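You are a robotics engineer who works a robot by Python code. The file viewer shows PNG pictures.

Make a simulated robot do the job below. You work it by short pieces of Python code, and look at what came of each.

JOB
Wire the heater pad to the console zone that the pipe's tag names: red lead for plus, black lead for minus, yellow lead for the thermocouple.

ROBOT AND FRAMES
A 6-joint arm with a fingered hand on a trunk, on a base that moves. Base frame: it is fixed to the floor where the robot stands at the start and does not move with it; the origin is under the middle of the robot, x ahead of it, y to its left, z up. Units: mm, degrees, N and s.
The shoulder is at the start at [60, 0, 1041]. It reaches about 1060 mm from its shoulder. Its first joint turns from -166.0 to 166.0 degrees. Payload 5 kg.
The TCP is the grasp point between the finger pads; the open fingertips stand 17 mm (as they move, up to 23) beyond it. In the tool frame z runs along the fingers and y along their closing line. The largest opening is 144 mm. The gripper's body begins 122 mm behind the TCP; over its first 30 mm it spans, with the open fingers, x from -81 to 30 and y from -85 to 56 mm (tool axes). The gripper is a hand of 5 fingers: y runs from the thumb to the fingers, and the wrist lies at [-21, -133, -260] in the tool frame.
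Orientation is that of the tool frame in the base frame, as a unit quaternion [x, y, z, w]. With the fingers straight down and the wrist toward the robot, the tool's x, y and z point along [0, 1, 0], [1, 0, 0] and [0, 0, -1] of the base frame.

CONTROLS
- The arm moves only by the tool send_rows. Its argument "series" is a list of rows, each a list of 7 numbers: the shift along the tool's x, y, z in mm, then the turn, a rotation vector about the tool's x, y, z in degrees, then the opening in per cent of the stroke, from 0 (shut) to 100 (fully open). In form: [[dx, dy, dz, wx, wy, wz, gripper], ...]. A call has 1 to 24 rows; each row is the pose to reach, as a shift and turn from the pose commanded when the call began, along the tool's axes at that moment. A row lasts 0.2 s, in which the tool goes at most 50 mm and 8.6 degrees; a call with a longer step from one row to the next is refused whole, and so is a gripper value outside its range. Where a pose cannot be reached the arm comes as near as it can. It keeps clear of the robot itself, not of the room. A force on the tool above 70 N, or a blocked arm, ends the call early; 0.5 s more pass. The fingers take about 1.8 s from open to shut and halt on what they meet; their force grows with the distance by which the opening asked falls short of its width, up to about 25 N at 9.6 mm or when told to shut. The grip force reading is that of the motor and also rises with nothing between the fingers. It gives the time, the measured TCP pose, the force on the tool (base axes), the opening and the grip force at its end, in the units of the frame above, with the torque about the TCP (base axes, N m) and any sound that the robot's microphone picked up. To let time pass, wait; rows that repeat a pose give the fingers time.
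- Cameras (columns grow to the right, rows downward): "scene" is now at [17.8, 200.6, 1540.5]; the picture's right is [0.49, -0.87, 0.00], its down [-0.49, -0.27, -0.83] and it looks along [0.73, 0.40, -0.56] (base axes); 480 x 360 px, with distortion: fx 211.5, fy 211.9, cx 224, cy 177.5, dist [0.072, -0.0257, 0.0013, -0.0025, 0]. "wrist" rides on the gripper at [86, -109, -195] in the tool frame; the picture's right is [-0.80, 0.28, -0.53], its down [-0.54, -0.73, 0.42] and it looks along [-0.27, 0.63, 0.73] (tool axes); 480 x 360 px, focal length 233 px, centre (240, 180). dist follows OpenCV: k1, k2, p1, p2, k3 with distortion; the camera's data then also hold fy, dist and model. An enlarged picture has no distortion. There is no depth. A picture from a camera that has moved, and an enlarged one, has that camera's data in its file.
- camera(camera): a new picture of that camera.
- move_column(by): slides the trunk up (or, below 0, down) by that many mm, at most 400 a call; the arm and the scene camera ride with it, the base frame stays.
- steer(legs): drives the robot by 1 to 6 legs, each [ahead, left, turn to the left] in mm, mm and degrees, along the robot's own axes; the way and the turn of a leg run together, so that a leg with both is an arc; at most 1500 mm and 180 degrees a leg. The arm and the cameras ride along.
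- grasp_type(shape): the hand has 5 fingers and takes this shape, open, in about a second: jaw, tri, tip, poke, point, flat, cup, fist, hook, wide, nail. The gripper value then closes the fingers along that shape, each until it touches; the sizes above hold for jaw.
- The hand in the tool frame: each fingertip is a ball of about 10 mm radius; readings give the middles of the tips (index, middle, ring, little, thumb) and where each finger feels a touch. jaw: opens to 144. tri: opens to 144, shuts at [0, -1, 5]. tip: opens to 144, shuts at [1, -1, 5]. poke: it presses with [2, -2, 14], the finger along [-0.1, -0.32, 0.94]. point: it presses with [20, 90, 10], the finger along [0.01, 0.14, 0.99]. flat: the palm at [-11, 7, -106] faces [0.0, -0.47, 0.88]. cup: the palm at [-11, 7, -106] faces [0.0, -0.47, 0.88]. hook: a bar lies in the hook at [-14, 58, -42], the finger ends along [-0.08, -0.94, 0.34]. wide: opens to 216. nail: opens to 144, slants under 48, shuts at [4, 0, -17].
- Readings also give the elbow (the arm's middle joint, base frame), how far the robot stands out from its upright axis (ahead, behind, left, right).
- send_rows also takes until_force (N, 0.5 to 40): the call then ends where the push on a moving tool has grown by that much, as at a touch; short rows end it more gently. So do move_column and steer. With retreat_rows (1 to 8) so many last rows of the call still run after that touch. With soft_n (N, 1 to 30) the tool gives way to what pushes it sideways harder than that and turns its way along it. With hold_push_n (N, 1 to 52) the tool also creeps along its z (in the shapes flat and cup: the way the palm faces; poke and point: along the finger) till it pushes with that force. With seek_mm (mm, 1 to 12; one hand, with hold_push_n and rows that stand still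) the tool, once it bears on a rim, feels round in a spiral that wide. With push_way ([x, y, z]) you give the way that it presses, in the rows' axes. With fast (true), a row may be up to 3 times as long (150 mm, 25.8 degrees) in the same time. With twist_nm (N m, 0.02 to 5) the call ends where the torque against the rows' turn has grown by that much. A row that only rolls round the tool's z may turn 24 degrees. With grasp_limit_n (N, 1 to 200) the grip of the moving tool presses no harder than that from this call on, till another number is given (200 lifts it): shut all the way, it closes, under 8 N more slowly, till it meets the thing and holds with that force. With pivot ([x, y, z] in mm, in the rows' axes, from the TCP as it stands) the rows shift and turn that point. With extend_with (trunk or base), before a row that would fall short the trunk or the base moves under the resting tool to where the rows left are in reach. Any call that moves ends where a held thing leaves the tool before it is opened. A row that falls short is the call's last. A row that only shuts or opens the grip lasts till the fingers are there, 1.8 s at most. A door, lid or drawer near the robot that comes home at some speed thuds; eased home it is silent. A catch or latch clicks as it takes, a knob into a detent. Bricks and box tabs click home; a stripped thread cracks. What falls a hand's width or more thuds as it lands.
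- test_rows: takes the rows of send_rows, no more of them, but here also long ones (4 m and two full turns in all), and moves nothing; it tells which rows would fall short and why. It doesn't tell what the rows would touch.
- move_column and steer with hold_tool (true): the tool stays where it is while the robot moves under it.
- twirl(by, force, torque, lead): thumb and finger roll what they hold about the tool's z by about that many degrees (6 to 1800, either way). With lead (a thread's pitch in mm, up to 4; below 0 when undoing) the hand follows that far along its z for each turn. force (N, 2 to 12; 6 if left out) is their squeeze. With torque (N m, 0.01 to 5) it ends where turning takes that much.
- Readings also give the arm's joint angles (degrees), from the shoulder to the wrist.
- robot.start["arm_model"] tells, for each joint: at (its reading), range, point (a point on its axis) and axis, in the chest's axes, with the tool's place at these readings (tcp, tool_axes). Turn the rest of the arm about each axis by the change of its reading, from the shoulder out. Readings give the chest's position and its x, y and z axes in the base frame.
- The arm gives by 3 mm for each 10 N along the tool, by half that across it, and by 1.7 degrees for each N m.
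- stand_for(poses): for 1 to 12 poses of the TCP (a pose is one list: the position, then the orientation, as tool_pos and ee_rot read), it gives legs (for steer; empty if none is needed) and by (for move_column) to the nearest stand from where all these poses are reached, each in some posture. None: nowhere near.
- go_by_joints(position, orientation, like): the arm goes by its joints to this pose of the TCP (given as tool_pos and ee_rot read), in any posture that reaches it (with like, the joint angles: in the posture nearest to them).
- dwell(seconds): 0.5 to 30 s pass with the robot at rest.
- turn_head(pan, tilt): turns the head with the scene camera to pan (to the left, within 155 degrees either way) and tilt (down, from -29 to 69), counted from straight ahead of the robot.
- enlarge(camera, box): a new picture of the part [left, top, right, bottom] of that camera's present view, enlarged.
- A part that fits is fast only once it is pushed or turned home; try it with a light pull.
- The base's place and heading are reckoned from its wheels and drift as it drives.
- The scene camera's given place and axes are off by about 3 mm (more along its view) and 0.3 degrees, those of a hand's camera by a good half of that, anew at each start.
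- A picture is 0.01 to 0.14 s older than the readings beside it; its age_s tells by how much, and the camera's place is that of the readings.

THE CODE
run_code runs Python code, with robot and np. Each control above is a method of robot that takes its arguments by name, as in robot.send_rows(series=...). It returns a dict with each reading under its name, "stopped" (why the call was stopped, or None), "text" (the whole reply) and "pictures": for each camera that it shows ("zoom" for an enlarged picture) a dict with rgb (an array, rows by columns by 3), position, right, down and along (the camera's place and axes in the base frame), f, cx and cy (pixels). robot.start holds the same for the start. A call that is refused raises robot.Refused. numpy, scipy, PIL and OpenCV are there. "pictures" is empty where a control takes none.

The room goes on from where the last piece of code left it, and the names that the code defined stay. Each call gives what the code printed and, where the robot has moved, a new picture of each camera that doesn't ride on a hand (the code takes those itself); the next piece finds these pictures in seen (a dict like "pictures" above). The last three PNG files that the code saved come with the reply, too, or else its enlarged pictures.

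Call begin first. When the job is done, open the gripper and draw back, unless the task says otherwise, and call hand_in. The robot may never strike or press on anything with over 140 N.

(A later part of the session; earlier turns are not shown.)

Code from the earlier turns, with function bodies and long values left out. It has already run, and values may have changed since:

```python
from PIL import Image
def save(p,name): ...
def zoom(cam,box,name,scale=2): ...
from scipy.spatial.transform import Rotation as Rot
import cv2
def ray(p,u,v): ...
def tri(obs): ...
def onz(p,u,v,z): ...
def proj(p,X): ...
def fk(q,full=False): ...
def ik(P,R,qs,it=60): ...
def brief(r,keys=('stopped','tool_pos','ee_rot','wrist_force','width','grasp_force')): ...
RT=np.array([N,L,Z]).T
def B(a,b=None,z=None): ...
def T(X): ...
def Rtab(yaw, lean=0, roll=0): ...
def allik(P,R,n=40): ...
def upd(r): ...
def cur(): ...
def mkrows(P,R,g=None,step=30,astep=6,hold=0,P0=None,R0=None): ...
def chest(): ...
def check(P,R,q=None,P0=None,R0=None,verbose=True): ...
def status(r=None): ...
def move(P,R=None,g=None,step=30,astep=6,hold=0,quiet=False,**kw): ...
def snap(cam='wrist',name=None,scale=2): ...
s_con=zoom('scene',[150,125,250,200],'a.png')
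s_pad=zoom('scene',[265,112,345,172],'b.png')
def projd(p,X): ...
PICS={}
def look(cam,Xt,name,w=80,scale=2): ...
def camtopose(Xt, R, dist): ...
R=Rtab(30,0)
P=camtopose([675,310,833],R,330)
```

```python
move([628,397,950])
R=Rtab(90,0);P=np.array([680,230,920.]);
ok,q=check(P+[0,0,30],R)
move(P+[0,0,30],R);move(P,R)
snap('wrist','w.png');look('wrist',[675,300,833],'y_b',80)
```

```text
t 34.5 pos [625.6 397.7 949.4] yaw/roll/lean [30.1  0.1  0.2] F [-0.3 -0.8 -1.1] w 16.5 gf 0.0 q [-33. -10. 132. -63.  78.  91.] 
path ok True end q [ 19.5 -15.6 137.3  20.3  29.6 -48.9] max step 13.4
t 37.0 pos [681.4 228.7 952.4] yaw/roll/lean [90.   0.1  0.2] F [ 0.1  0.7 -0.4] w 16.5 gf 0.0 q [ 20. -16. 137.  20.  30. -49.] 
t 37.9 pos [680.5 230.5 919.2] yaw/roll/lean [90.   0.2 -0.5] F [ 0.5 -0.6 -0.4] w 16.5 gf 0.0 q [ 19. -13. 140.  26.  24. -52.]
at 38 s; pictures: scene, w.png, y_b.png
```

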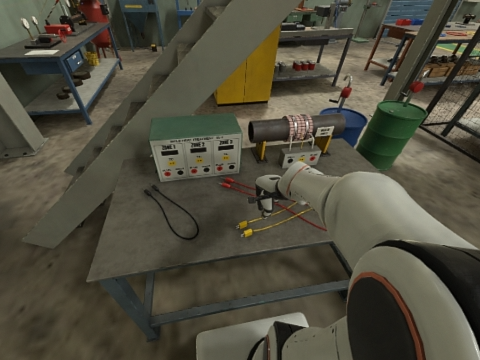

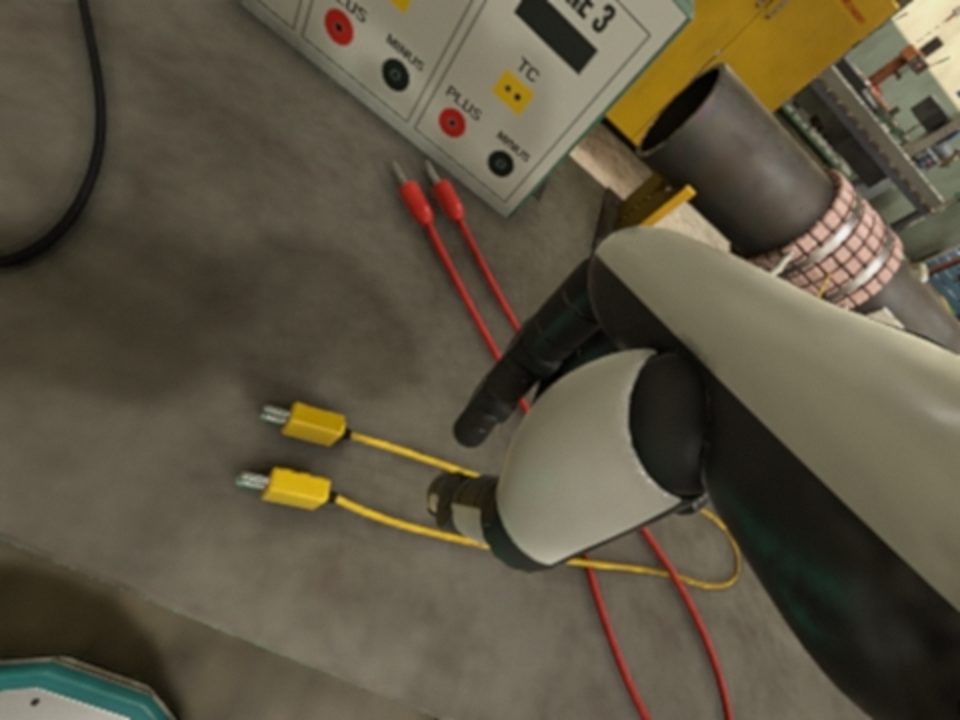

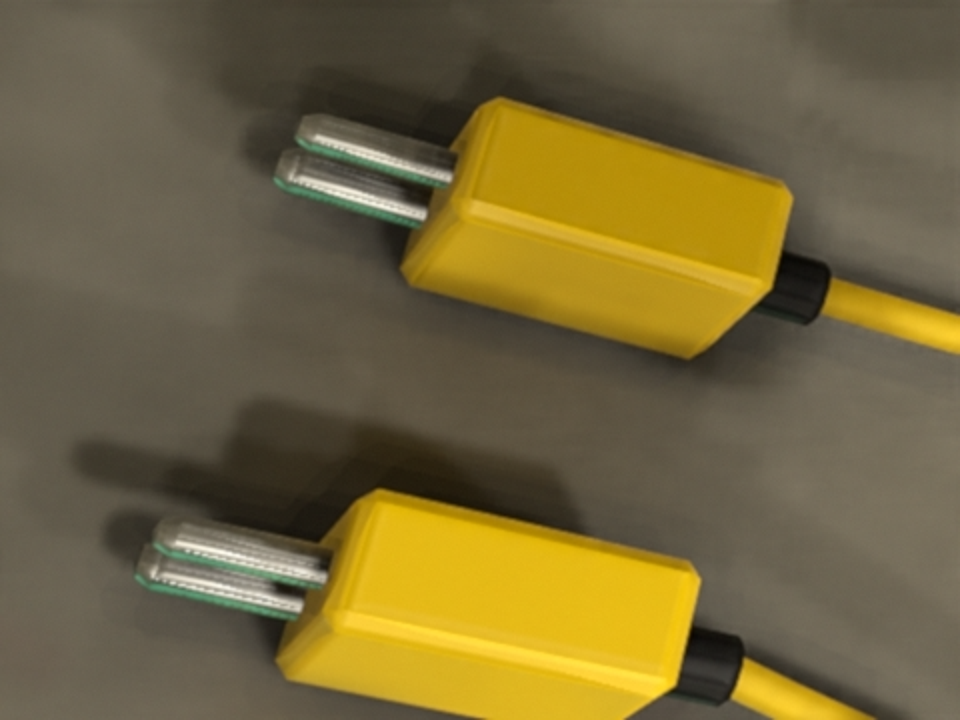

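```python
look('scene',[675,300,833],'y_s',40)
R=Rtab(90,0,25);print(R, R@np.array([-0.27,0.63,0.73]))
R=Rtab(90,0,25);P=camtopose([675,300,833],R,400)+[0,-40,0];print(P)
for rr in (25,-25):
    R=Rtab(90,0,rr);print(rr,R@np.array([-0.27,0.63,0.73]))
look('scene',[950,320,833],'r_s',48)
look('scene',[935,680,833],'k_s',48)
```

```text
[[ 0.   0.9 -0.4]
 [ 1.  -0.   0. ]
 [ 0.  -0.4 -0.9]] [ 0.3 -0.3 -0.9]
[586.4 282.  981.3]
25 [ 0.3 -0.3 -0.9]
-25 [ 0.9 -0.3 -0.4]
at 38 s; pictures: y_s.png, r_s.png, k_s.png
```

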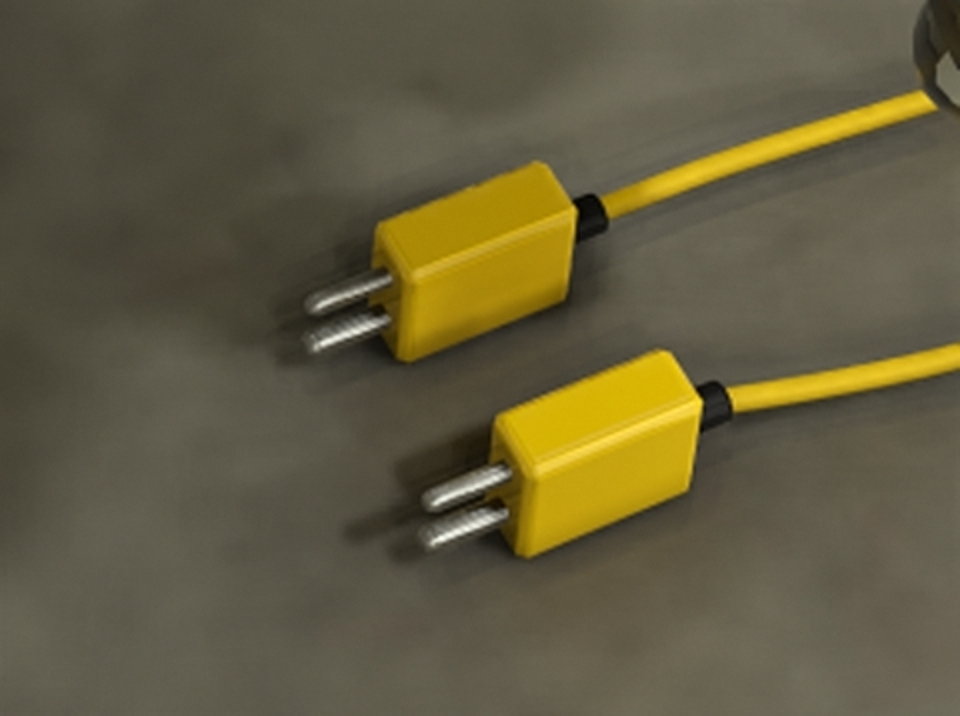

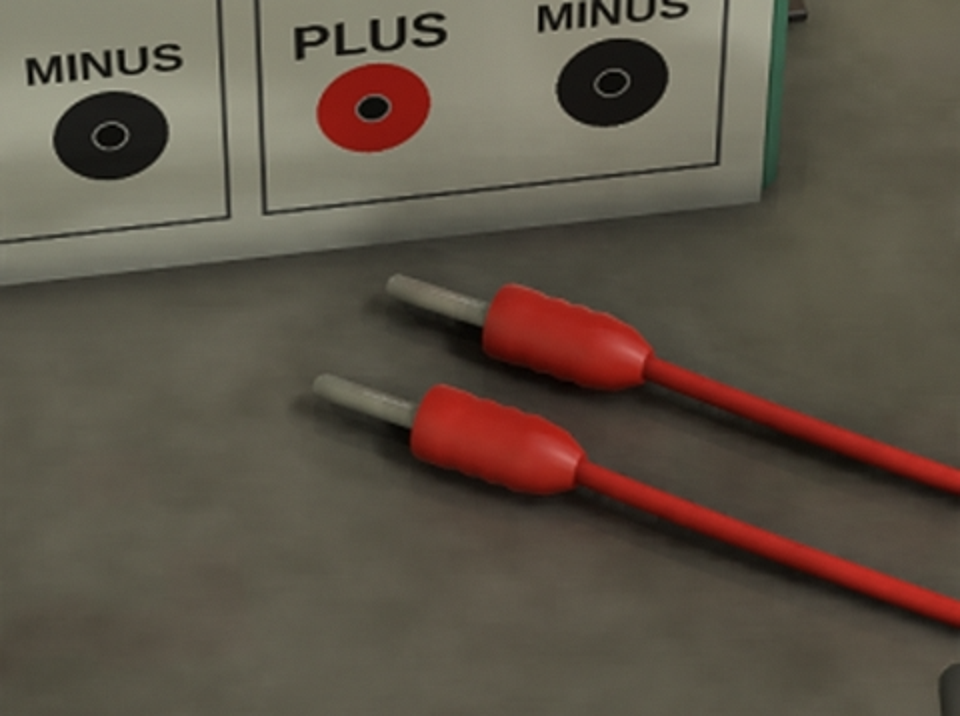

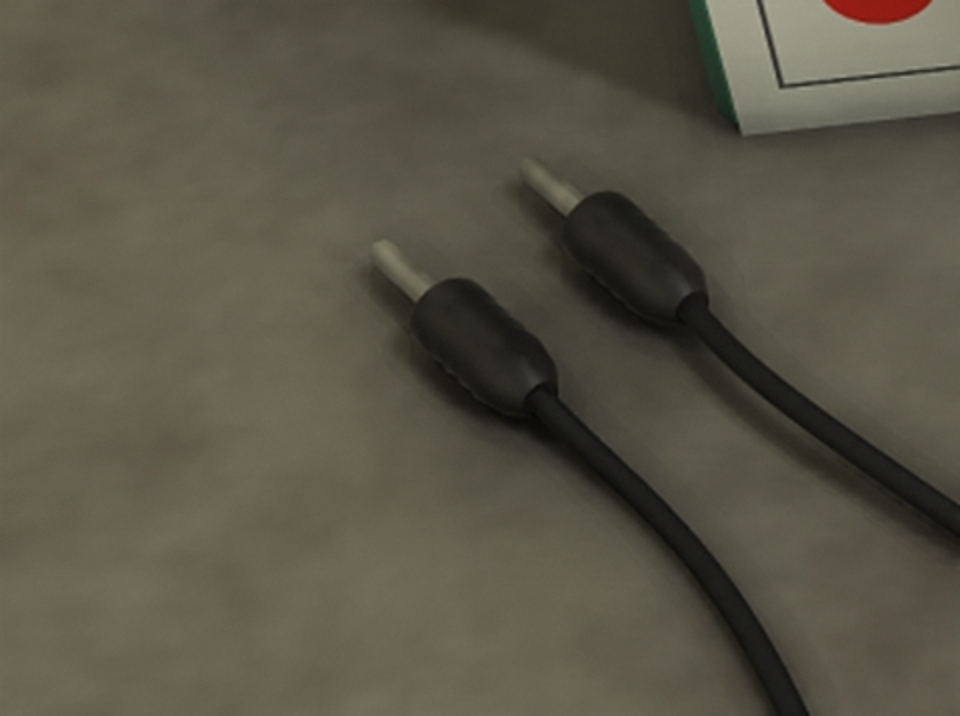

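```python
look('scene',[730,60,830],'x_s',80)
move([700,260,980])
R=Rtab(75,0);P=np.array([860,420,960.])
ok,q=check(P,R)
if ok:
    move(P,R)
    snap('wrist','w.png');look('wrist',[1007,435,895],'c1',100);look('wrist',[950,320,835],'r1',80)
```

```text
t 38.9 pos [699.5 258.8 981.3] yaw/roll/lean [89.8  0.3 -0.5] F [-0.9 -0.  -0.4] w 16.5 gf 0.1 q [ 13. -16. 133.   7.  33. -33.] 
path ok True end q [-14.4  11.4 106.9 -42.9  38.1  43.1] max step 5.6
t 41.4 pos [862.5 420.5 958.5] yaw/roll/lean [75.1 -0.2  0.3] F [ 0.2 -0.4 -0.3] w 16.5 gf 0.0 q [-14.  11. 107. -42.  37.  43.]
at 41 s; pictures: scene, w.png, c1.png, r1.png
```

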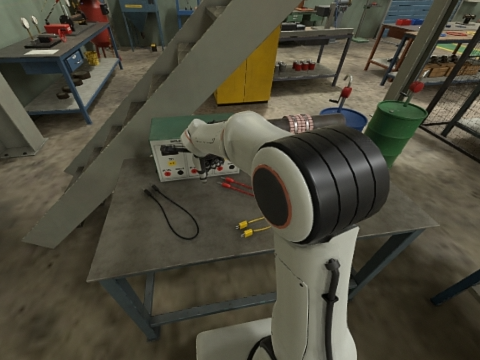

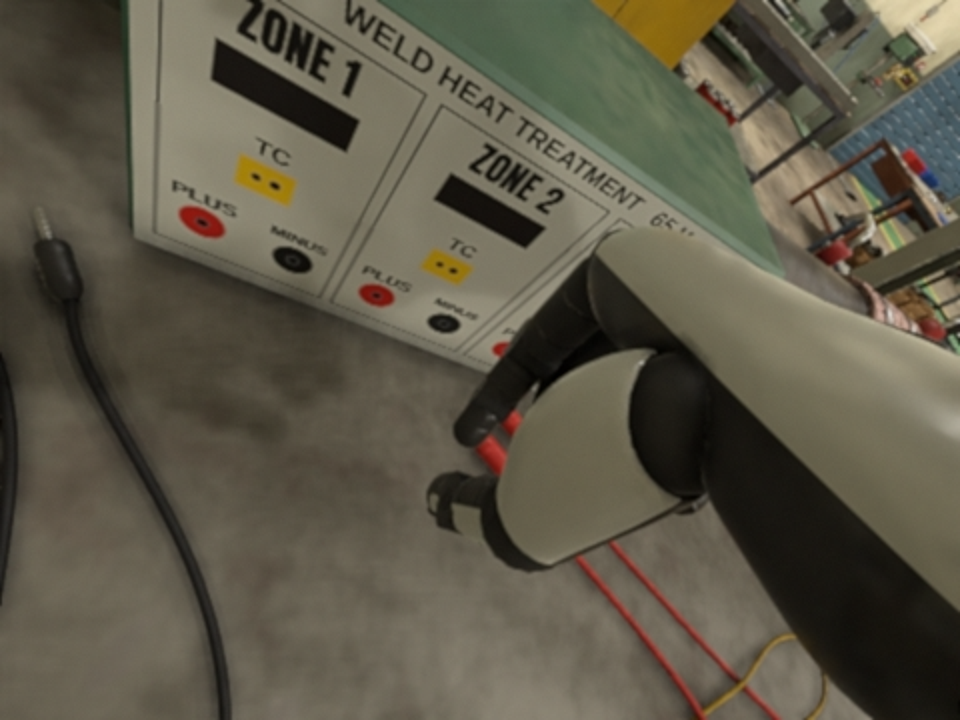

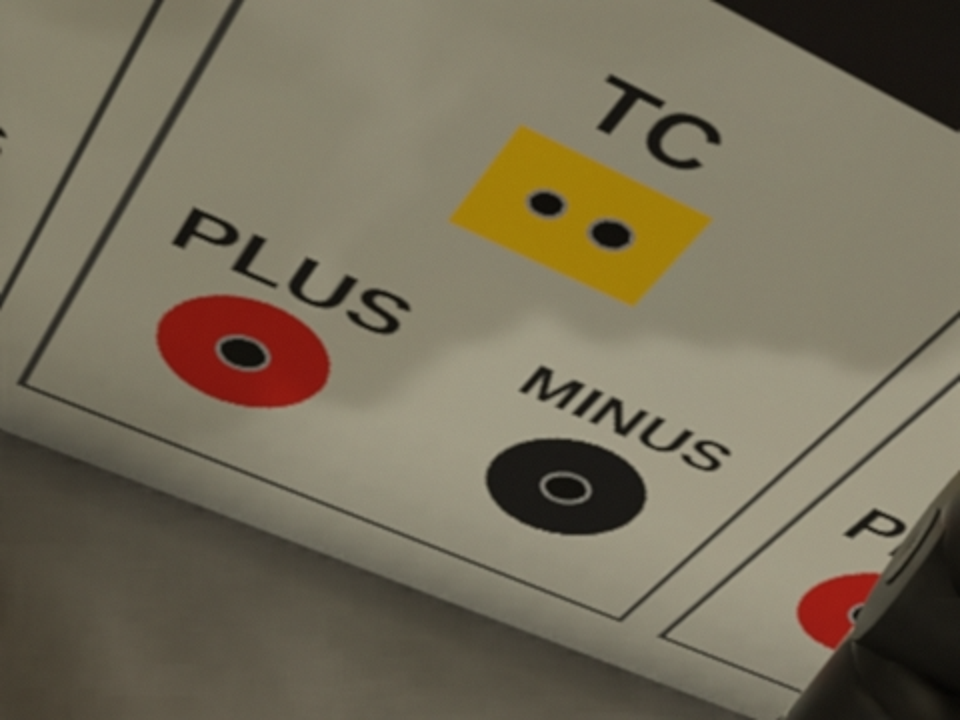

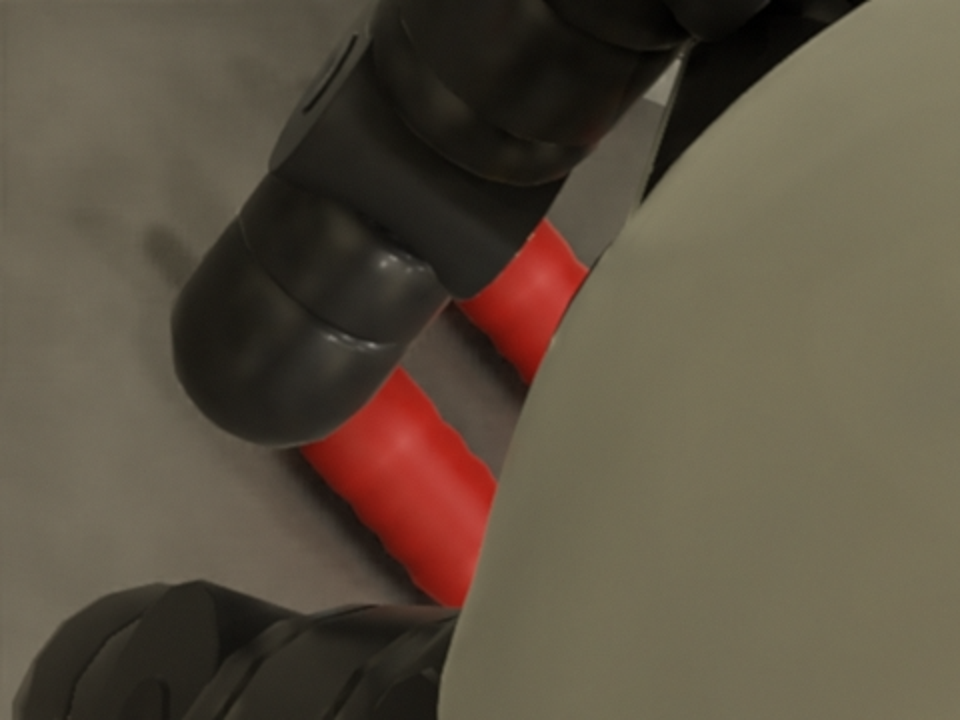

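```python
R=Rtab(90,0);P=np.array([880,260,940.])
ok,q=check(P,R)
if ok:
    move(P,R)
    look('wrist',[1007,435,895],'c2',100);look('wrist',[950,320,835],'r2',80)
R=Rtab(10,20);P=np.array([880,380,930.])
ok,q=check(P,R)
if ok:
    move(P,R)
    look('wrist',[950,320,835],'r3',80)
```

```text
path ok True end q [  8.5  14.2 106.4   6.3  26.9 -25.8] max step 4.2
t 43.1 pos [880.5 259.5 942.4] yaw/roll/lean [89.8 -0.1  0.2] F [-0.4  0.4 -1.1] w 16.5 gf 0.1 q [  9.  14. 106.   7.  27. -27.] 
path ok True end q [-20.1  20.7 102.5 -68.2  66.6 117.3] max step 13.2
t 46.4 pos [876.3 380.3 930.3] yaw/roll/lean [10.1 -0.2 20. ] F [-1.2 -0.5  0.2] w 16.5 gf 0.0 q [-20.  20. 103. -68.  66. 118.]
at 46 s; pictures: scene, c2.png, r2.png, r3.png
```

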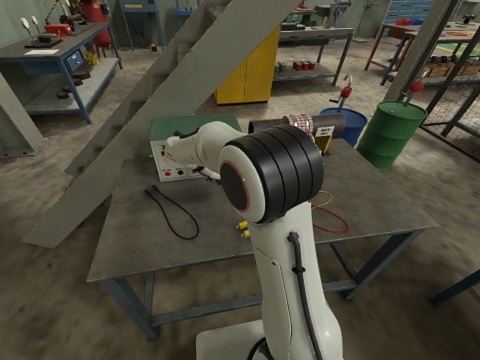

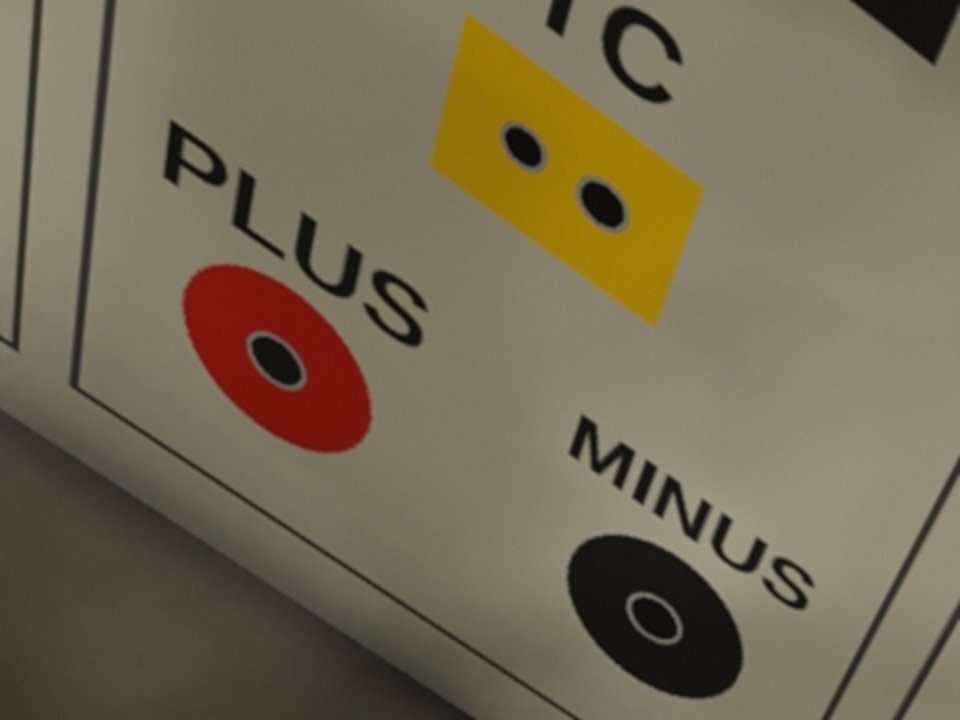

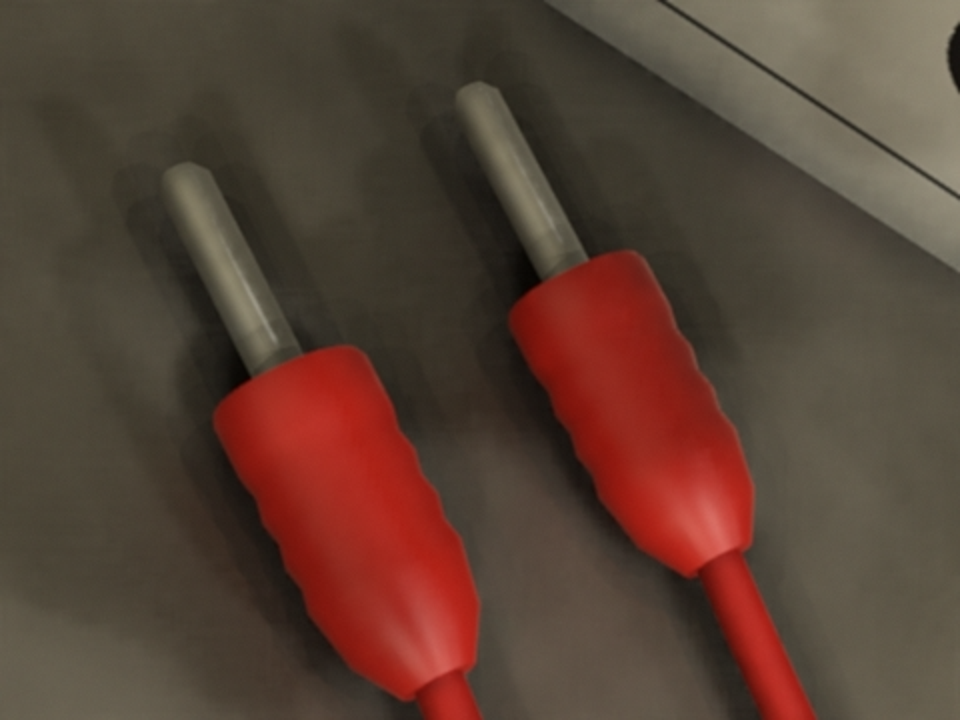

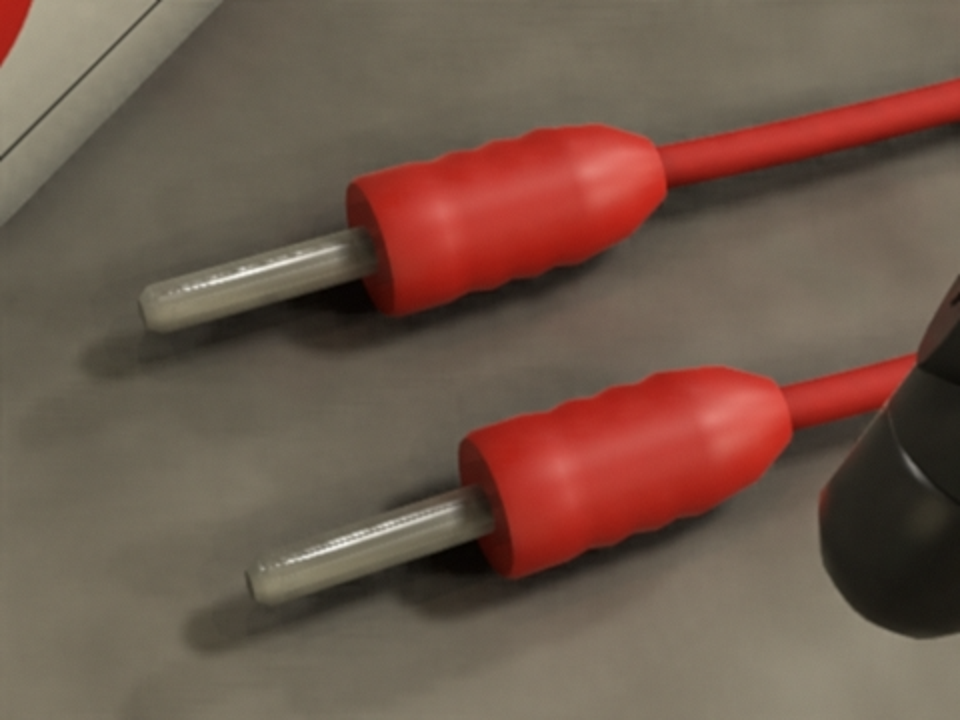

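```python
PICS['s_con']=s_con;PICS['s_pad']=s_pad
def tr(*obs):
    X,res=tri([(PICS[n],u/2,v/2) for n,u,v in obs]);return T(X),res
def pl(n,u,v,axis,val):
    o,d=ray(PICS[n],u/2,v/2);o=T(o);d=T(d);return o+d*(val-o[axis])/d[axis]
F={'plus':[('c1',243,353),('c2',276,361),('s_con',419,440)],
'minus':[('c1',566,488),('c2',655,618),('s_con',538,427)],
'tcl':[('c1',546,204),('c2',523,147),('s_con',458.5,341)],
'tcr':[('c1',611,235),('c2',602,204),('s_con',481,338)],
'r1tip':[('r2',474,86),('r3',143,311),('r_s',388,284)],
'r1rear':[('r2',720,558),('r3',660,166),('r_s',645,368)],
'r1front':[('r2',569,278),('r3',372,249),('r_s',492,316)],
'r2tip':[('r2',181,166),('r3',251,586),('r_s',315,383)],
'r2rear':[('r2',440,680),('r3',785,408),('r_s',578,471)],
'r2front':[('r2',282,374),('r3',486,508),('r_s',421,417)],}
for k,v in F.items(): print(k,*tr(*v[:2]),*tr(*v))
for n in ['c1','c2','r2','r3','s_con']: print(n,T(PICS[n]['position']),PICS[n]['f'],PICS[n]['cx'],PICS[n]['cy'])
```

```text
plus [1014.4  464.4  863.2] [0.6, 0.6] [1013.5  463.1  864.6] [1.57, 1.13, 2.23]
minus [1014.7  404.2  863. ] [0.49, 0.49] [1014.8  402.9  863.3] [1.25, 1.47, 2.47]
tcl [1014.2  440.   923.4] [0.51, 0.51] [1013.8  438.6  924. ] [1.49, 1.36, 2.53]
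tcr [1014.1  429.   923.5] [0.47, 0.47] [1013.9  427.6  924.1] [1.41, 1.42, 2.57]
r1tip [985.6 338.3 834.7] [1.59, 1.59] [986.9 337.1 831. ] [1.93, 2.02, 1.37]
r1rear [945.  282.9 836.3] [1.74, 1.74] [946.4 280.6 831. ] [2.27, 2.45, 1.6]
r1front [967.7 315.9 836.5] [1.78, 1.78] [969.  314.3 832.6] [2.18, 2.17, 1.36]
r2tip [953.3 361.2 834.5] [1.51, 1.51] [954.2 360.3 831.2] [1.84, 1.84, 1.19]
r2rear [912.8 305.4 836.3] [1.69, 1.69] [913.7 303.5 831.3] [2.19, 2.33, 1.43]
r2front [936.  338.4 836.2] [1.75, 1.75] [936.8 337.3 832.4] [2.05, 2.15, 1.22]
c1 [ 780.5  530.5 1152.8] 1119.5 369.6 331.2
c2 [ 771.6  344.2 1136.2] 1119.5 744.0 614.4
r2 [ 771.6  344.2 1136.2] 1399.4 618.0 132.0
r3 [ 871.5  488.8 1139.9] 1399.4 492.0 54.0
s_con [ 216.7  454.3 1528.6] 1016.1 353.3 250.5
at 46 s; pictures: none, as the robot has not moved
```

```python
from scipy import ndimage as ndi
def rectify(p,Xt,half=12,res=0.1,u=(0,-1,0),v=(0,0,-1)):
    n=int(2*half/res);g=(np.arange(n)+0.5)*res-half
    U,V=np.meshgrid(g,g);X=np.array(Xt,float)+U[...,None]*np.array(u)+V[...,None]*np.array(v)
    d=X@RT.T-p['position'];z=d@p['along']
    mx=p['cx']+p['f']*(d@p['right'])/z-0.5;my=p['cy']+p['f']*(d@p['down'])/z-0.5
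    return cv2.remap(p['rgb'],mx.astype('f4'),my.astype('f4'),cv2.INTER_CUBIC,borderValue=(255,0,255)),g
def findhole(p,Xt,rad=3.3,search=5.2):
    im,g=rectify(p,Xt,12);gr=im.astype(float).min(axis=2)
    k=np.arange(-55,56)*0.1;rr=np.hypot(*np.meshgrid(k,k))
    inner=(rr<rad-0.3).astype(float);ring=((rr>rad)&(rr<rad+0.9)).astype(float)
    ker=ring/ring.sum()-inner/inner.sum()
    sc=cv2.filter2D(gr,-1,ker);U,V=np.meshgrid(g,g);sc[np.hypot(U,V)>search]=-1e9
    i,j=np.unravel_index(sc.argmax(),sc.shape)
    X=np.array(Xt,float)+[0,-g[j],-g[i]]
    cv2.circle(im,(j,i),int(rad*10),(0,255,0),1)
    return proj(p,B(X)),sc.max(),im,X
H={'cp':([1014.3,464,863.3],3.3),'cm':([1014.3,404,863.3],3.3),'ctl':([1014.2,439.7,923.5],2.4),'ctr':([1014.2,428.7,923.5],2.8)}
views=[(Rtab(0,20),[930,450,900]),(Rtab(40,20),[900,470,930]),(Rtab(30,0,15),[880,400,960]),(Rtab(60,20,-15),[850,400,930]),(Rtab(-10,30),[900,430,930])]
for i,(R,P) in enumerate(views):
    ok,q=check(P,R)
    if ok:
        move(P,R);look('wrist',[1014,435,893],'c%d'%(i+3),120)
def sheet(names,keys,fn='sheet.png'):
    rows=[]
    for n in names:
        row=[]
        for k in keys:
            uv,s,im,X=findhole(PICS[n],*H[k]);row.append(cv2.resize(im,(120,120)));print(n,k,X,round(s),end=' | ')
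        print();rows.append(np.vstack(row))
    Image.fromarray(np.hstack(rows)).save(fn)
sheet(['s_con']+['c%d'%i for i in range(1,8)],['cp','cm','ctl','ctr'])
```

```text
path ok True end q [-25.6  37.8  80.6 -68.6  82.7 117.8] max step 1.3
t 47.8 pos [928.4 448.8 896.3] yaw/roll/lean [-0.2 -0.2 19.8] F [-0.3 -0.3  0.3] w 16.5 gf 0.1 q [-26.  38.  81. -69.  83. 118.] 
path ok True end q [-21.7  18.6 105.5 -64.1  43.7 105.1] max step 2.1
t 49.6 pos [900.  472.3 931.4] yaw/roll/lean [40.3  0.2 20.2] F [-0.4  0.4 -0.8] w 16.5 gf 0.0 q [-22.  18. 105. -63.  43. 104.] 
path ok True end q [-12.7  25.9  83.1 -45.1  77.8  59.3] max step 3.0
t 51.1 pos [881.9 399.1 959.9] yaw/roll/lean [29.6 15.  -0.2] F [-0.3  0.   0.5] w 16.5 gf 0.0 q [-13.  26.  83. -45.  78.  59.] 
path ok True end q [ -13.2    5.2  130.5 -119.3   24.4  146.1] max step 10.5
t 53.2 pos [850.1 400.4 929.5] yaw/roll/lean [ 60.1 -15.3  19.8] F [ 0.6  0.6 -0.1] w 16.5 gf 0.2 q [ -13.    5.  130. -119.   24.  145.] 
path ok True end q [-27.8  31.6  89.5 -74.1  85.2 135.1] max step 4.3
t 56.0 pos [901.1 428.7 929.3] yaw/roll/lean [-10.3   0.2  29.9] F [ 0.5 -0.2 -0.1] w 16.5 gf 0.2 q [-28.  31.  90. -74.  85. 135.] 
s_con cp [1014.3  460.6  864.4] 46 | s_con cm [1014.3  400.4  864. ] 70 | s_con ctl [1014.2  435.9  924.4] 40 | s_con ctr [1014.2  424.9  924.2] 41 | 
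c1 cp [1014.3  464.4  864.2] 57 | c1 cm [1014.3  404.6  864.2] 74 | c1 ctl [1014.2  439.9  924.1] 55 | c1 ctr [1014.2  429.1  924.1] 56 | 
c2 cp [1014.3  464.6  862.5] 49 | c2 cm [1014.3  404.2  862.6] 62 | c2 ctl [1014.2  440.1  922.8] 53 | c2 ctr [1014.2  429.1  922.9] 60 | 
c3 cp [1014.3  462.2  866.6] 34 | c3 cm [1014.3  402.8  866.8] 41 | c3 ctl [1014.2  438.6  926.5] 35 | c3 ctr [1014.2  427.6  926.5] 33 | 
c4 cp [1014.3  462.4  865.9] 51 | c4 cm [1014.3  402.6  865.9] 66 | c4 ctl [1014.2  438.1  925.8] 47 | c4 ctr [1014.2  427.1  925.8] 48 | 
c5 cp [1014.3  463.9  860.4] 27 | c5 cm [1014.3  403.4  860.8] 39 | c5 ctl [1014.2  439.2  921.2] 41 | c5 ctr [1014.2  428.2  921.4] 45 | 
c6 cp [1014.3  463.9  863. ] 50 | c6 cm [1014.3  403.6  863.1] 57 | c6 ctl [1014.2  439.3  923.5] 48 | c6 ctr [1014.2  428.3  923.5] 50 | 
c7 cp [1014.3  459.9  864.3] 43 | c7 cm [1014.3  399.8  864.2] 56 | c7 ctl [1014.2  435.6  924.9] 45 | c7 ctr [1014.2  424.6  924.9] 46 |
at 56 s; pictures: scene, c6.png, c7.png, sheet.png
```

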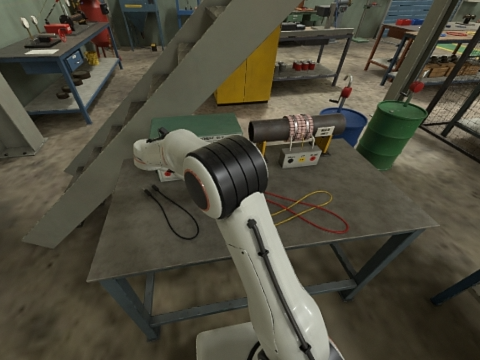

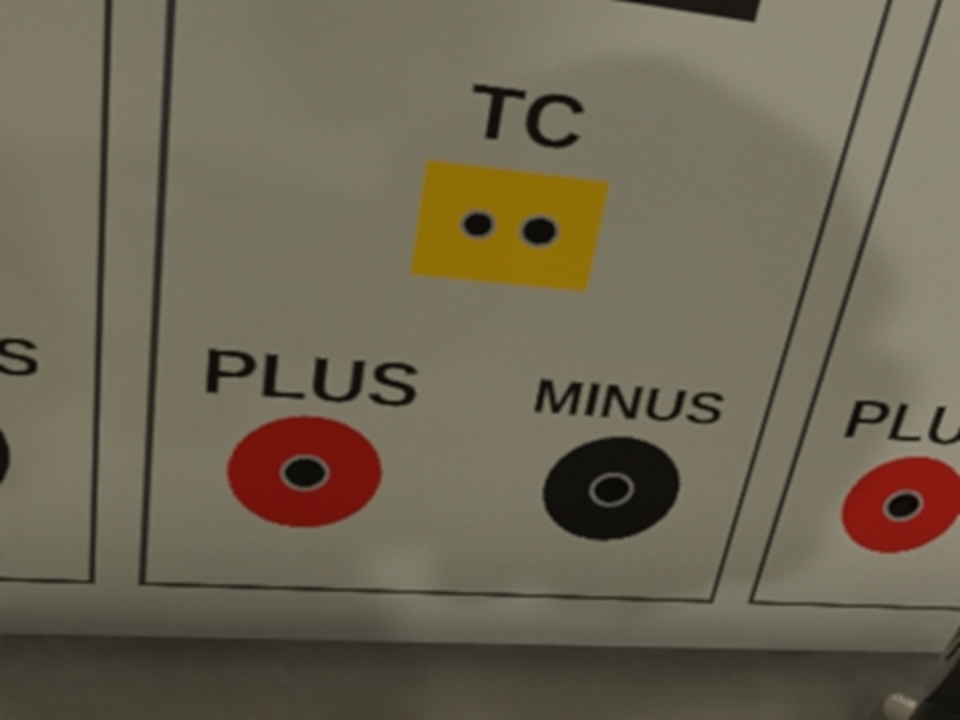

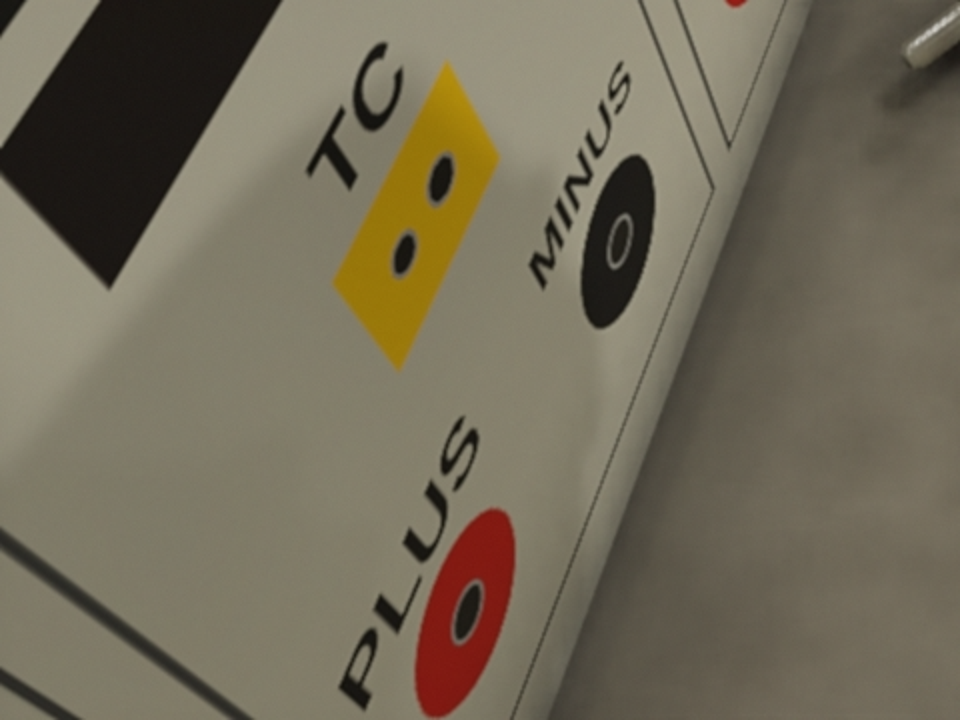

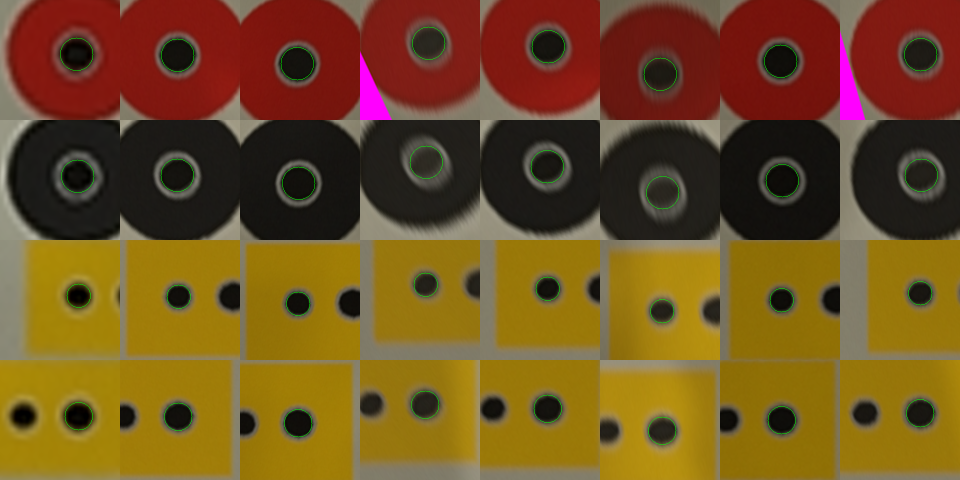

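```python
for k,uv in dict(pm=(309,582),ptl=(430,569),ptr=(454,567),pp=(573,554)).items(): print(k,pl('s_pad',*uv,2,863.5))
move([860,400,980],Rtab(0,20))
views=[(Rtab(0,20),[900,-50,950]),(Rtab(0,25),[950,-100,910]),(Rtab(35,10),[900,-80,930]),(Rtab(60,0,10),[880,-100,950]),(Rtab(15,10,-15),[900,-100,930])]
for i,(R,P) in enumerate(views):
    ok,q=check(P,R)
    if ok:
        move(P,R);look('wrist',[1035,-92,863],'p%d'%(i+1),140)
```

```text
pm [1012.   -30.6  863.5]
ptl [1011.6  -85.5  863.5]
ptr [1011.2  -96.3  863.5]
pp [1010.9 -151.1  863.5]
t 57.0 pos [859.6 399.7 982.4] yaw/roll/lean [ 0.6  0.1 20.3] F [-0.5 -0.5 -0.5] w 16.5 gf 0.0 q [-24.  19.  97. -68.  83. 115.] 
path ok True end q [ 23.2  27.6  88.8 -56.4  45.9  90.7] max step 2.5
t 61.3 pos [898.5 -47.8 949.5] yaw/roll/lean [ 0.1 -0.1 19.9] F [ 0.3 -0.1 -0.4] w 16.5 gf 0.1 q [ 23.  27.  89. -57.  46.  91.] 
path ok True end q [ 26.2  38.4  79.5 -56.1  37.9  95.8] max step 0.6
t 62.4 pos [ 949.1 -101.4  909.8] yaw/roll/lean [ 0.1 -0.1 24.7] F [-1.4  0.1 -0.2] w 16.5 gf 0.1 q [ 26.  38.  79. -56.  38.  95.] 
path ok True end q [ 31.9  31.6  83.6 -21.7  32.   28.1] max step 3.8
t 64.2 pos [899.8 -79.4 930.1] yaw/roll/lean [34.9 -0.  10.1] F [ 0.2 -0.1  0. ] w 16.5 gf 0.0 q [ 32.  31.  84. -22.  32.  28.] 
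path ok True end q [ 35.6  39.8  63.7 -12.1  57.9 -22.7] max step 3.2
t 65.6 pos [ 880.5 -100.8  949.9] yaw/roll/lean [59.9  9.9 -0.1] F [ 0.5  1.1 -0.7] w 16.5 gf 0.1 q [ 36.  40.  63. -12.  58. -23.] 
path ok True end q [ 24.4  30.9  91.2 -80.1  38.8  95.9] max step 7.5
t 68.0 pos [ 900.7 -100.3  929.8] yaw/roll/lean [ 14.6 -14.7  10.2] F [0.4 0.1 0.4] w 16.5 gf 0.1 q [ 24.  31.  91. -79.  39.  95.]
at 68 s; pictures: scene, p3.png, p4.png, p5.png
```

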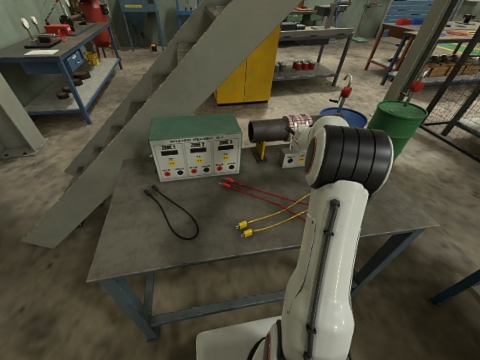

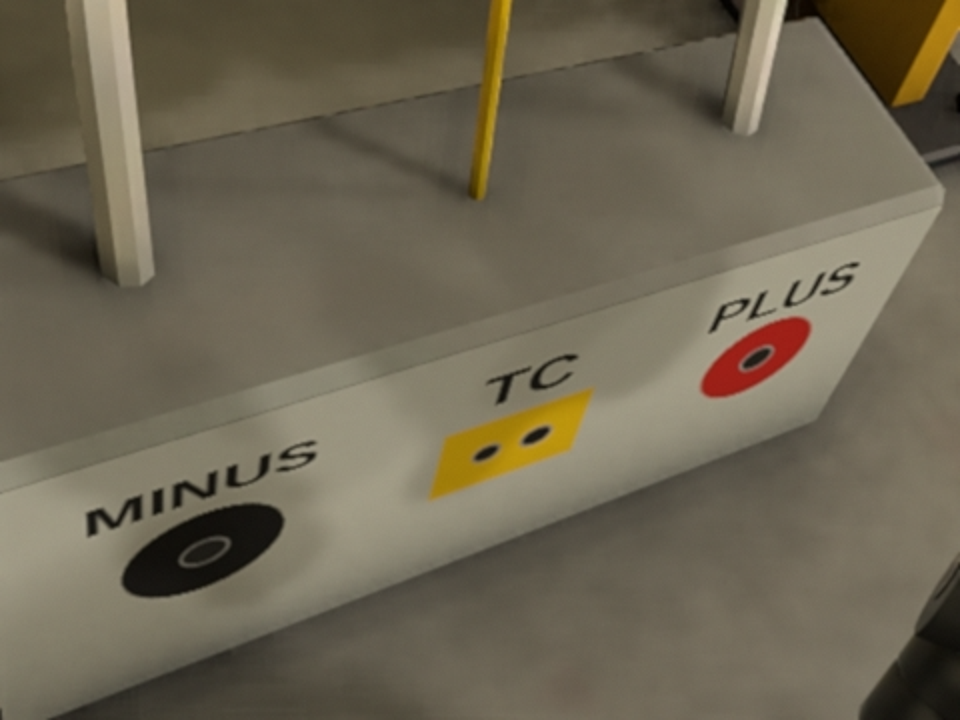

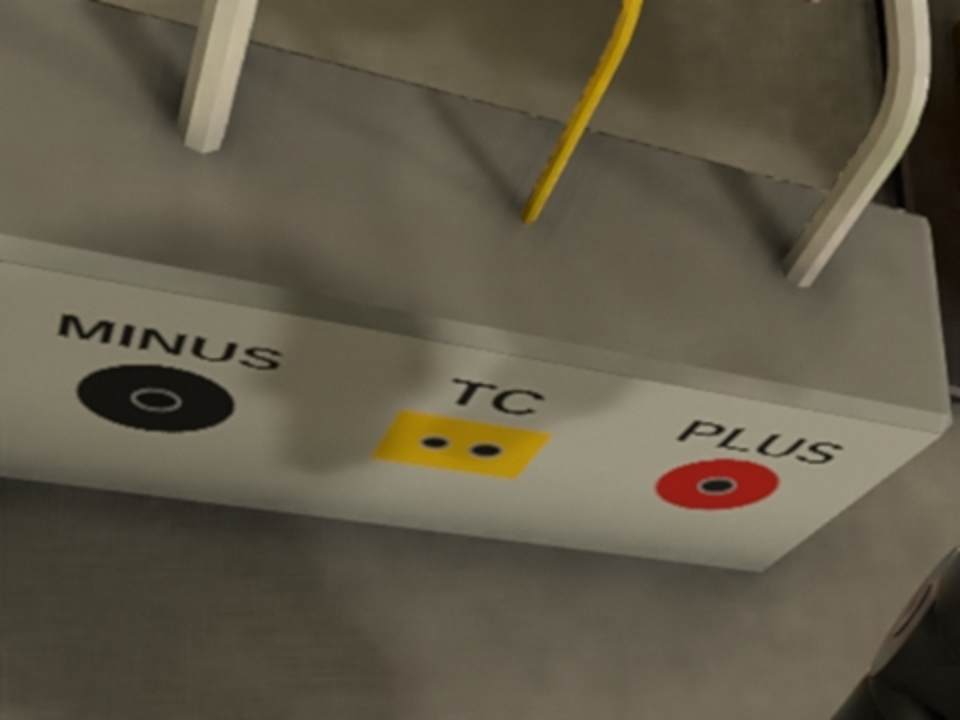

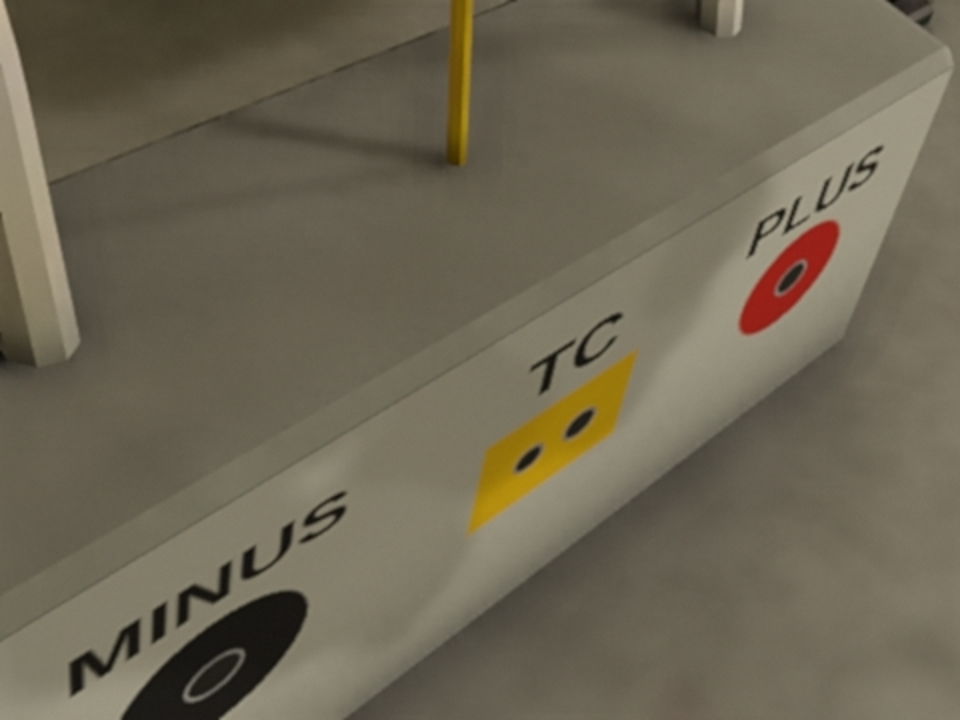

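```python
G={'pm':[('p3',204,551),('p4',156,400),('p5',213,675),('s_pad',309,582)],'ptl':[('p3',486,453),('p4',434,442),('p5',528,458),('s_pad',430,569)],
'ptr':[('p3',536,435),('p4',486,450),('p5',579,423),('s_pad',454,567)],'pp':[('p3',756,358),('p4',717,486),('p5',791,277),('s_pad',573,554)]}
for k,v in G.items():
    X,res=tr(*v);print(k,X,res);H[k]=(X,{'ptl':2.4,'ptr':2.8}.get(k,3.3))
sheet(['s_pad']+['p%d'%i for i in range(1,6)],['pm','ptl','ptr','pp'])
```

```text
pm [1013.8  -28.1  863.7] [1.01, 1.29, 1.04, 3.04]
ptl [1014.8  -83.8  861.9] [0.88, 1.8, 0.74, 3.17]
ptr [1015.4  -95.6  860.8] [0.92, 1.8, 0.59, 3.04]
pp [1016.3 -152.1  859.2] [0.89, 2.02, 0.34, 2.68]
s_pad pm [1013.8  -32.2  861.7] 65 | s_pad ptl [1014.8  -87.7  860.3] 47 | s_pad ptr [1015.4  -99.3  859.9] 46 | s_pad pp [1016.3 -155.1  858.7] 50 | 
p1 pm [1013.8  -28.7  864.2] 34 | p1 ptl [1014.8  -84.8  861.3] 33 | p1 ptr [1015.4  -96.9  859.7] 34 | p1 pp [1016.3 -154.3  857.1] 30 | 
p2 pm [1013.8  -33.1  865.3] 0 | p2 ptl [1014.8  -87.1  857.8] 25 | p2 ptr [1015.4  -93.1  858. ] 14 | p2 pp [1016.3 -147.2  857.3] 17 | 
p3 pm [1013.8  -27.4  865.3] 35 | p3 ptl [1014.8  -82.8  863.1] 37 | p3 ptr [1015.4  -94.5  862. ] 46 | p3 pp [1016.3 -150.9  860. ] 47 | 
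p4 pm [1013.8  -26.9  863.9] 51 | p4 ptl [1014.8  -82.3  861.8] 37 | p4 ptr [1015.4  -93.8  860.7] 38 | p4 pp [1016.3 -150.   858.8] 49 | 
p5 pm [1013.8  -26.9  865.1] 54 | p5 ptl [1014.8  -82.8  862.8] 36 | p5 ptr [1015.4  -94.7  861.6] 34 | p5 pp [1016.3 -151.8  859.6] 42 |
at 68 s; pictures: sheet.png
```

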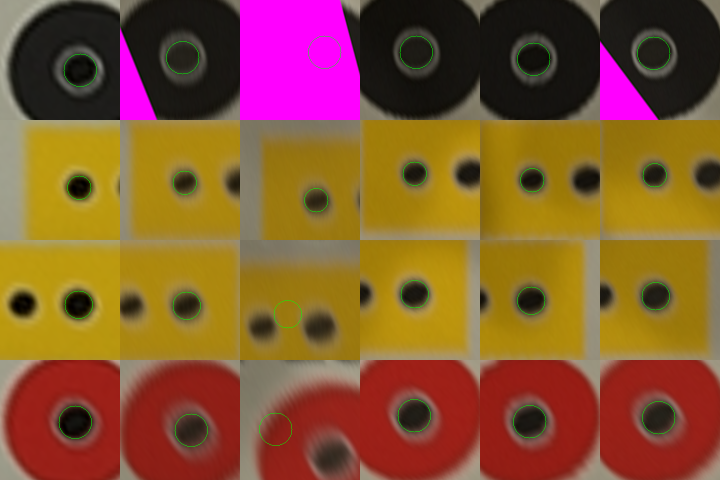

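```python
from scipy.optimize import least_squares
OBS=[]
for n in ['s_con']+['c%d'%i for i in range(1,8)]:
    for k in ['cp','cm','ctl','ctr']: OBS.append((n,k,findhole(PICS[n],*H[k])[0]))
for n in ['s_pad','p1','p3','p4','p5']:
    for k in ['pm','ptl','ptr','pp']: OBS.append((n,k,findhole(PICS[n],*H[k])[0]))
def corr(p,e):
    C=np.array([p['right'],p['down'],p['along']]).T
    C2=C@Rot.from_rotvec(np.radians(e[3:6])).as_matrix()
    q=dict(p);q['position']=p['position']+C@e[:3];q['right'],q['down'],q['along']=C2.T
    return q
names=sorted(set(o[0] for o in OBS))
def holes(x):
    c=x[:3];pp=x[4:7];yc=np.radians(x[3]);yp=np.radians(x[7])
    lc=np.array([-np.sin(yc),np.cos(yc),0]);lp=np.array([-np.sin(yp),np.cos(yp),0])
    return dict(cp=c+30*lc,cm=c-30*lc,ctl=c+5.5*lc+[0,0,60],ctr=c-5.5*lc+[0,0,60],pm=pp+60*lp,pp=pp-60*lp,ptl=pp+5.5*lp,ptr=pp-5.5*lp)
def resid(x,show=False):
    h=holes(x);out=[]
    for n,k,uv in OBS:
        i=names.index(n);e=x[14:20] if n.startswith('s_') else x[8:14]
        p=corr(corr(PICS[n],e),x[20+6*i:26+6*i]);X=B(h[k]);d=np.linalg.norm(X-p['position'])
        r_=(proj(p,X)-uv)*d/p['f'];out+=list(r_/0.1)
    out+=list(x[8:11]/2)+list(x[11:14]/0.2)+list(x[14:17]/3)+list(x[17:20]/0.3)
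    for i in range(len(names)): out+=list(x[20+6*i:23+6*i]/0.4)+list(x[23+6*i:26+6*i]/0.05)
    return np.array(out)
x0=np.r_[1014,434,863,0,1014,-90,863,0,np.zeros(12+6*len(names))]
sol=least_squares(resid,x0);x=sol.x
np.set_printoptions(precision=2)
print(sol.cost,len(sol.fun));print(x[:8],'\nwrist',x[8:14],'\nscene',x[14:20])
for i,n in enumerate(names):print(n,x[20+6*i:26+6*i])
print(holes(x))
print('sd',np.sqrt(np.diag(np.linalg.inv(sol.jac.T@sol.jac)))[:20])
```

```text
27.439809151817535 194
[1012.5   431.94  864.     -0.14 1011.66  -87.88  865.03   -0.16] 
wrist [ 1.89  0.76  0.1  -0.16 -0.04  0.11] 
scene [-0.58 -0.59  0.5  -0.06 -0.05 -0.21]
c1 [ 0.1   0.45 -0.08 -0.05  0.02 -0.02]
c2 [-0.16  0.1  -0.13 -0.01 -0.04  0.  ]
c3 [ 0.35  0.09 -0.02 -0.04  0.    0.  ]
c4 [-0.39  0.47 -0.13 -0.04 -0.03 -0.02]
c5 [ 0.51 -1.04  0.18  0.07  0.05  0.04]
c6 [ 0.16 -0.55  0.25  0.06  0.02  0.02]
c7 [-0.16  0.73 -0.33 -0.03 -0.02 -0.02]
p1 [-0.15 -0.15  0.07 -0.   -0.    0.03]
p3 [-0.13  0.17 -0.19  0.   -0.01 -0.02]
p4 [-0.45  0.03 -0.06  0.01 -0.03 -0.03]
p5 [ 0.39 -0.28  0.44  0.01  0.04  0.01]
s_con [ 0.06  0.06  0.02 -0.02  0.01 -0.  ]
s_pad [-0.07 -0.07 -0.01  0.02 -0.02 -0.  ]
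{'cp': array([1012.57,  461.94,  864.  ]), 'cm': array([1012.43,  401.94,  864.  ]), 'ctl': array([1012.51,  437.44,  924.  ]), 'ctr': array([1012.48,  426.44,  924.  ]), 'pm': array([1011.82,  -27.88,  865.03]), 'pp': array([1011.5 , -147.88,  865.03]), 'ptl': array([1011.67,  -82.38,  865.03]), 'ptr': array([1011.64,  -93.38,  865.03])}
sd [0.32 0.36 0.75 0.1  0.36 0.43 0.79 0.09 0.44 0.45 0.7  0.05 0.06 0.08 1.65 2.09 1.37 0.12 0.09 0.08]
at 68 s; pictures: none, as the robot has not moved
```

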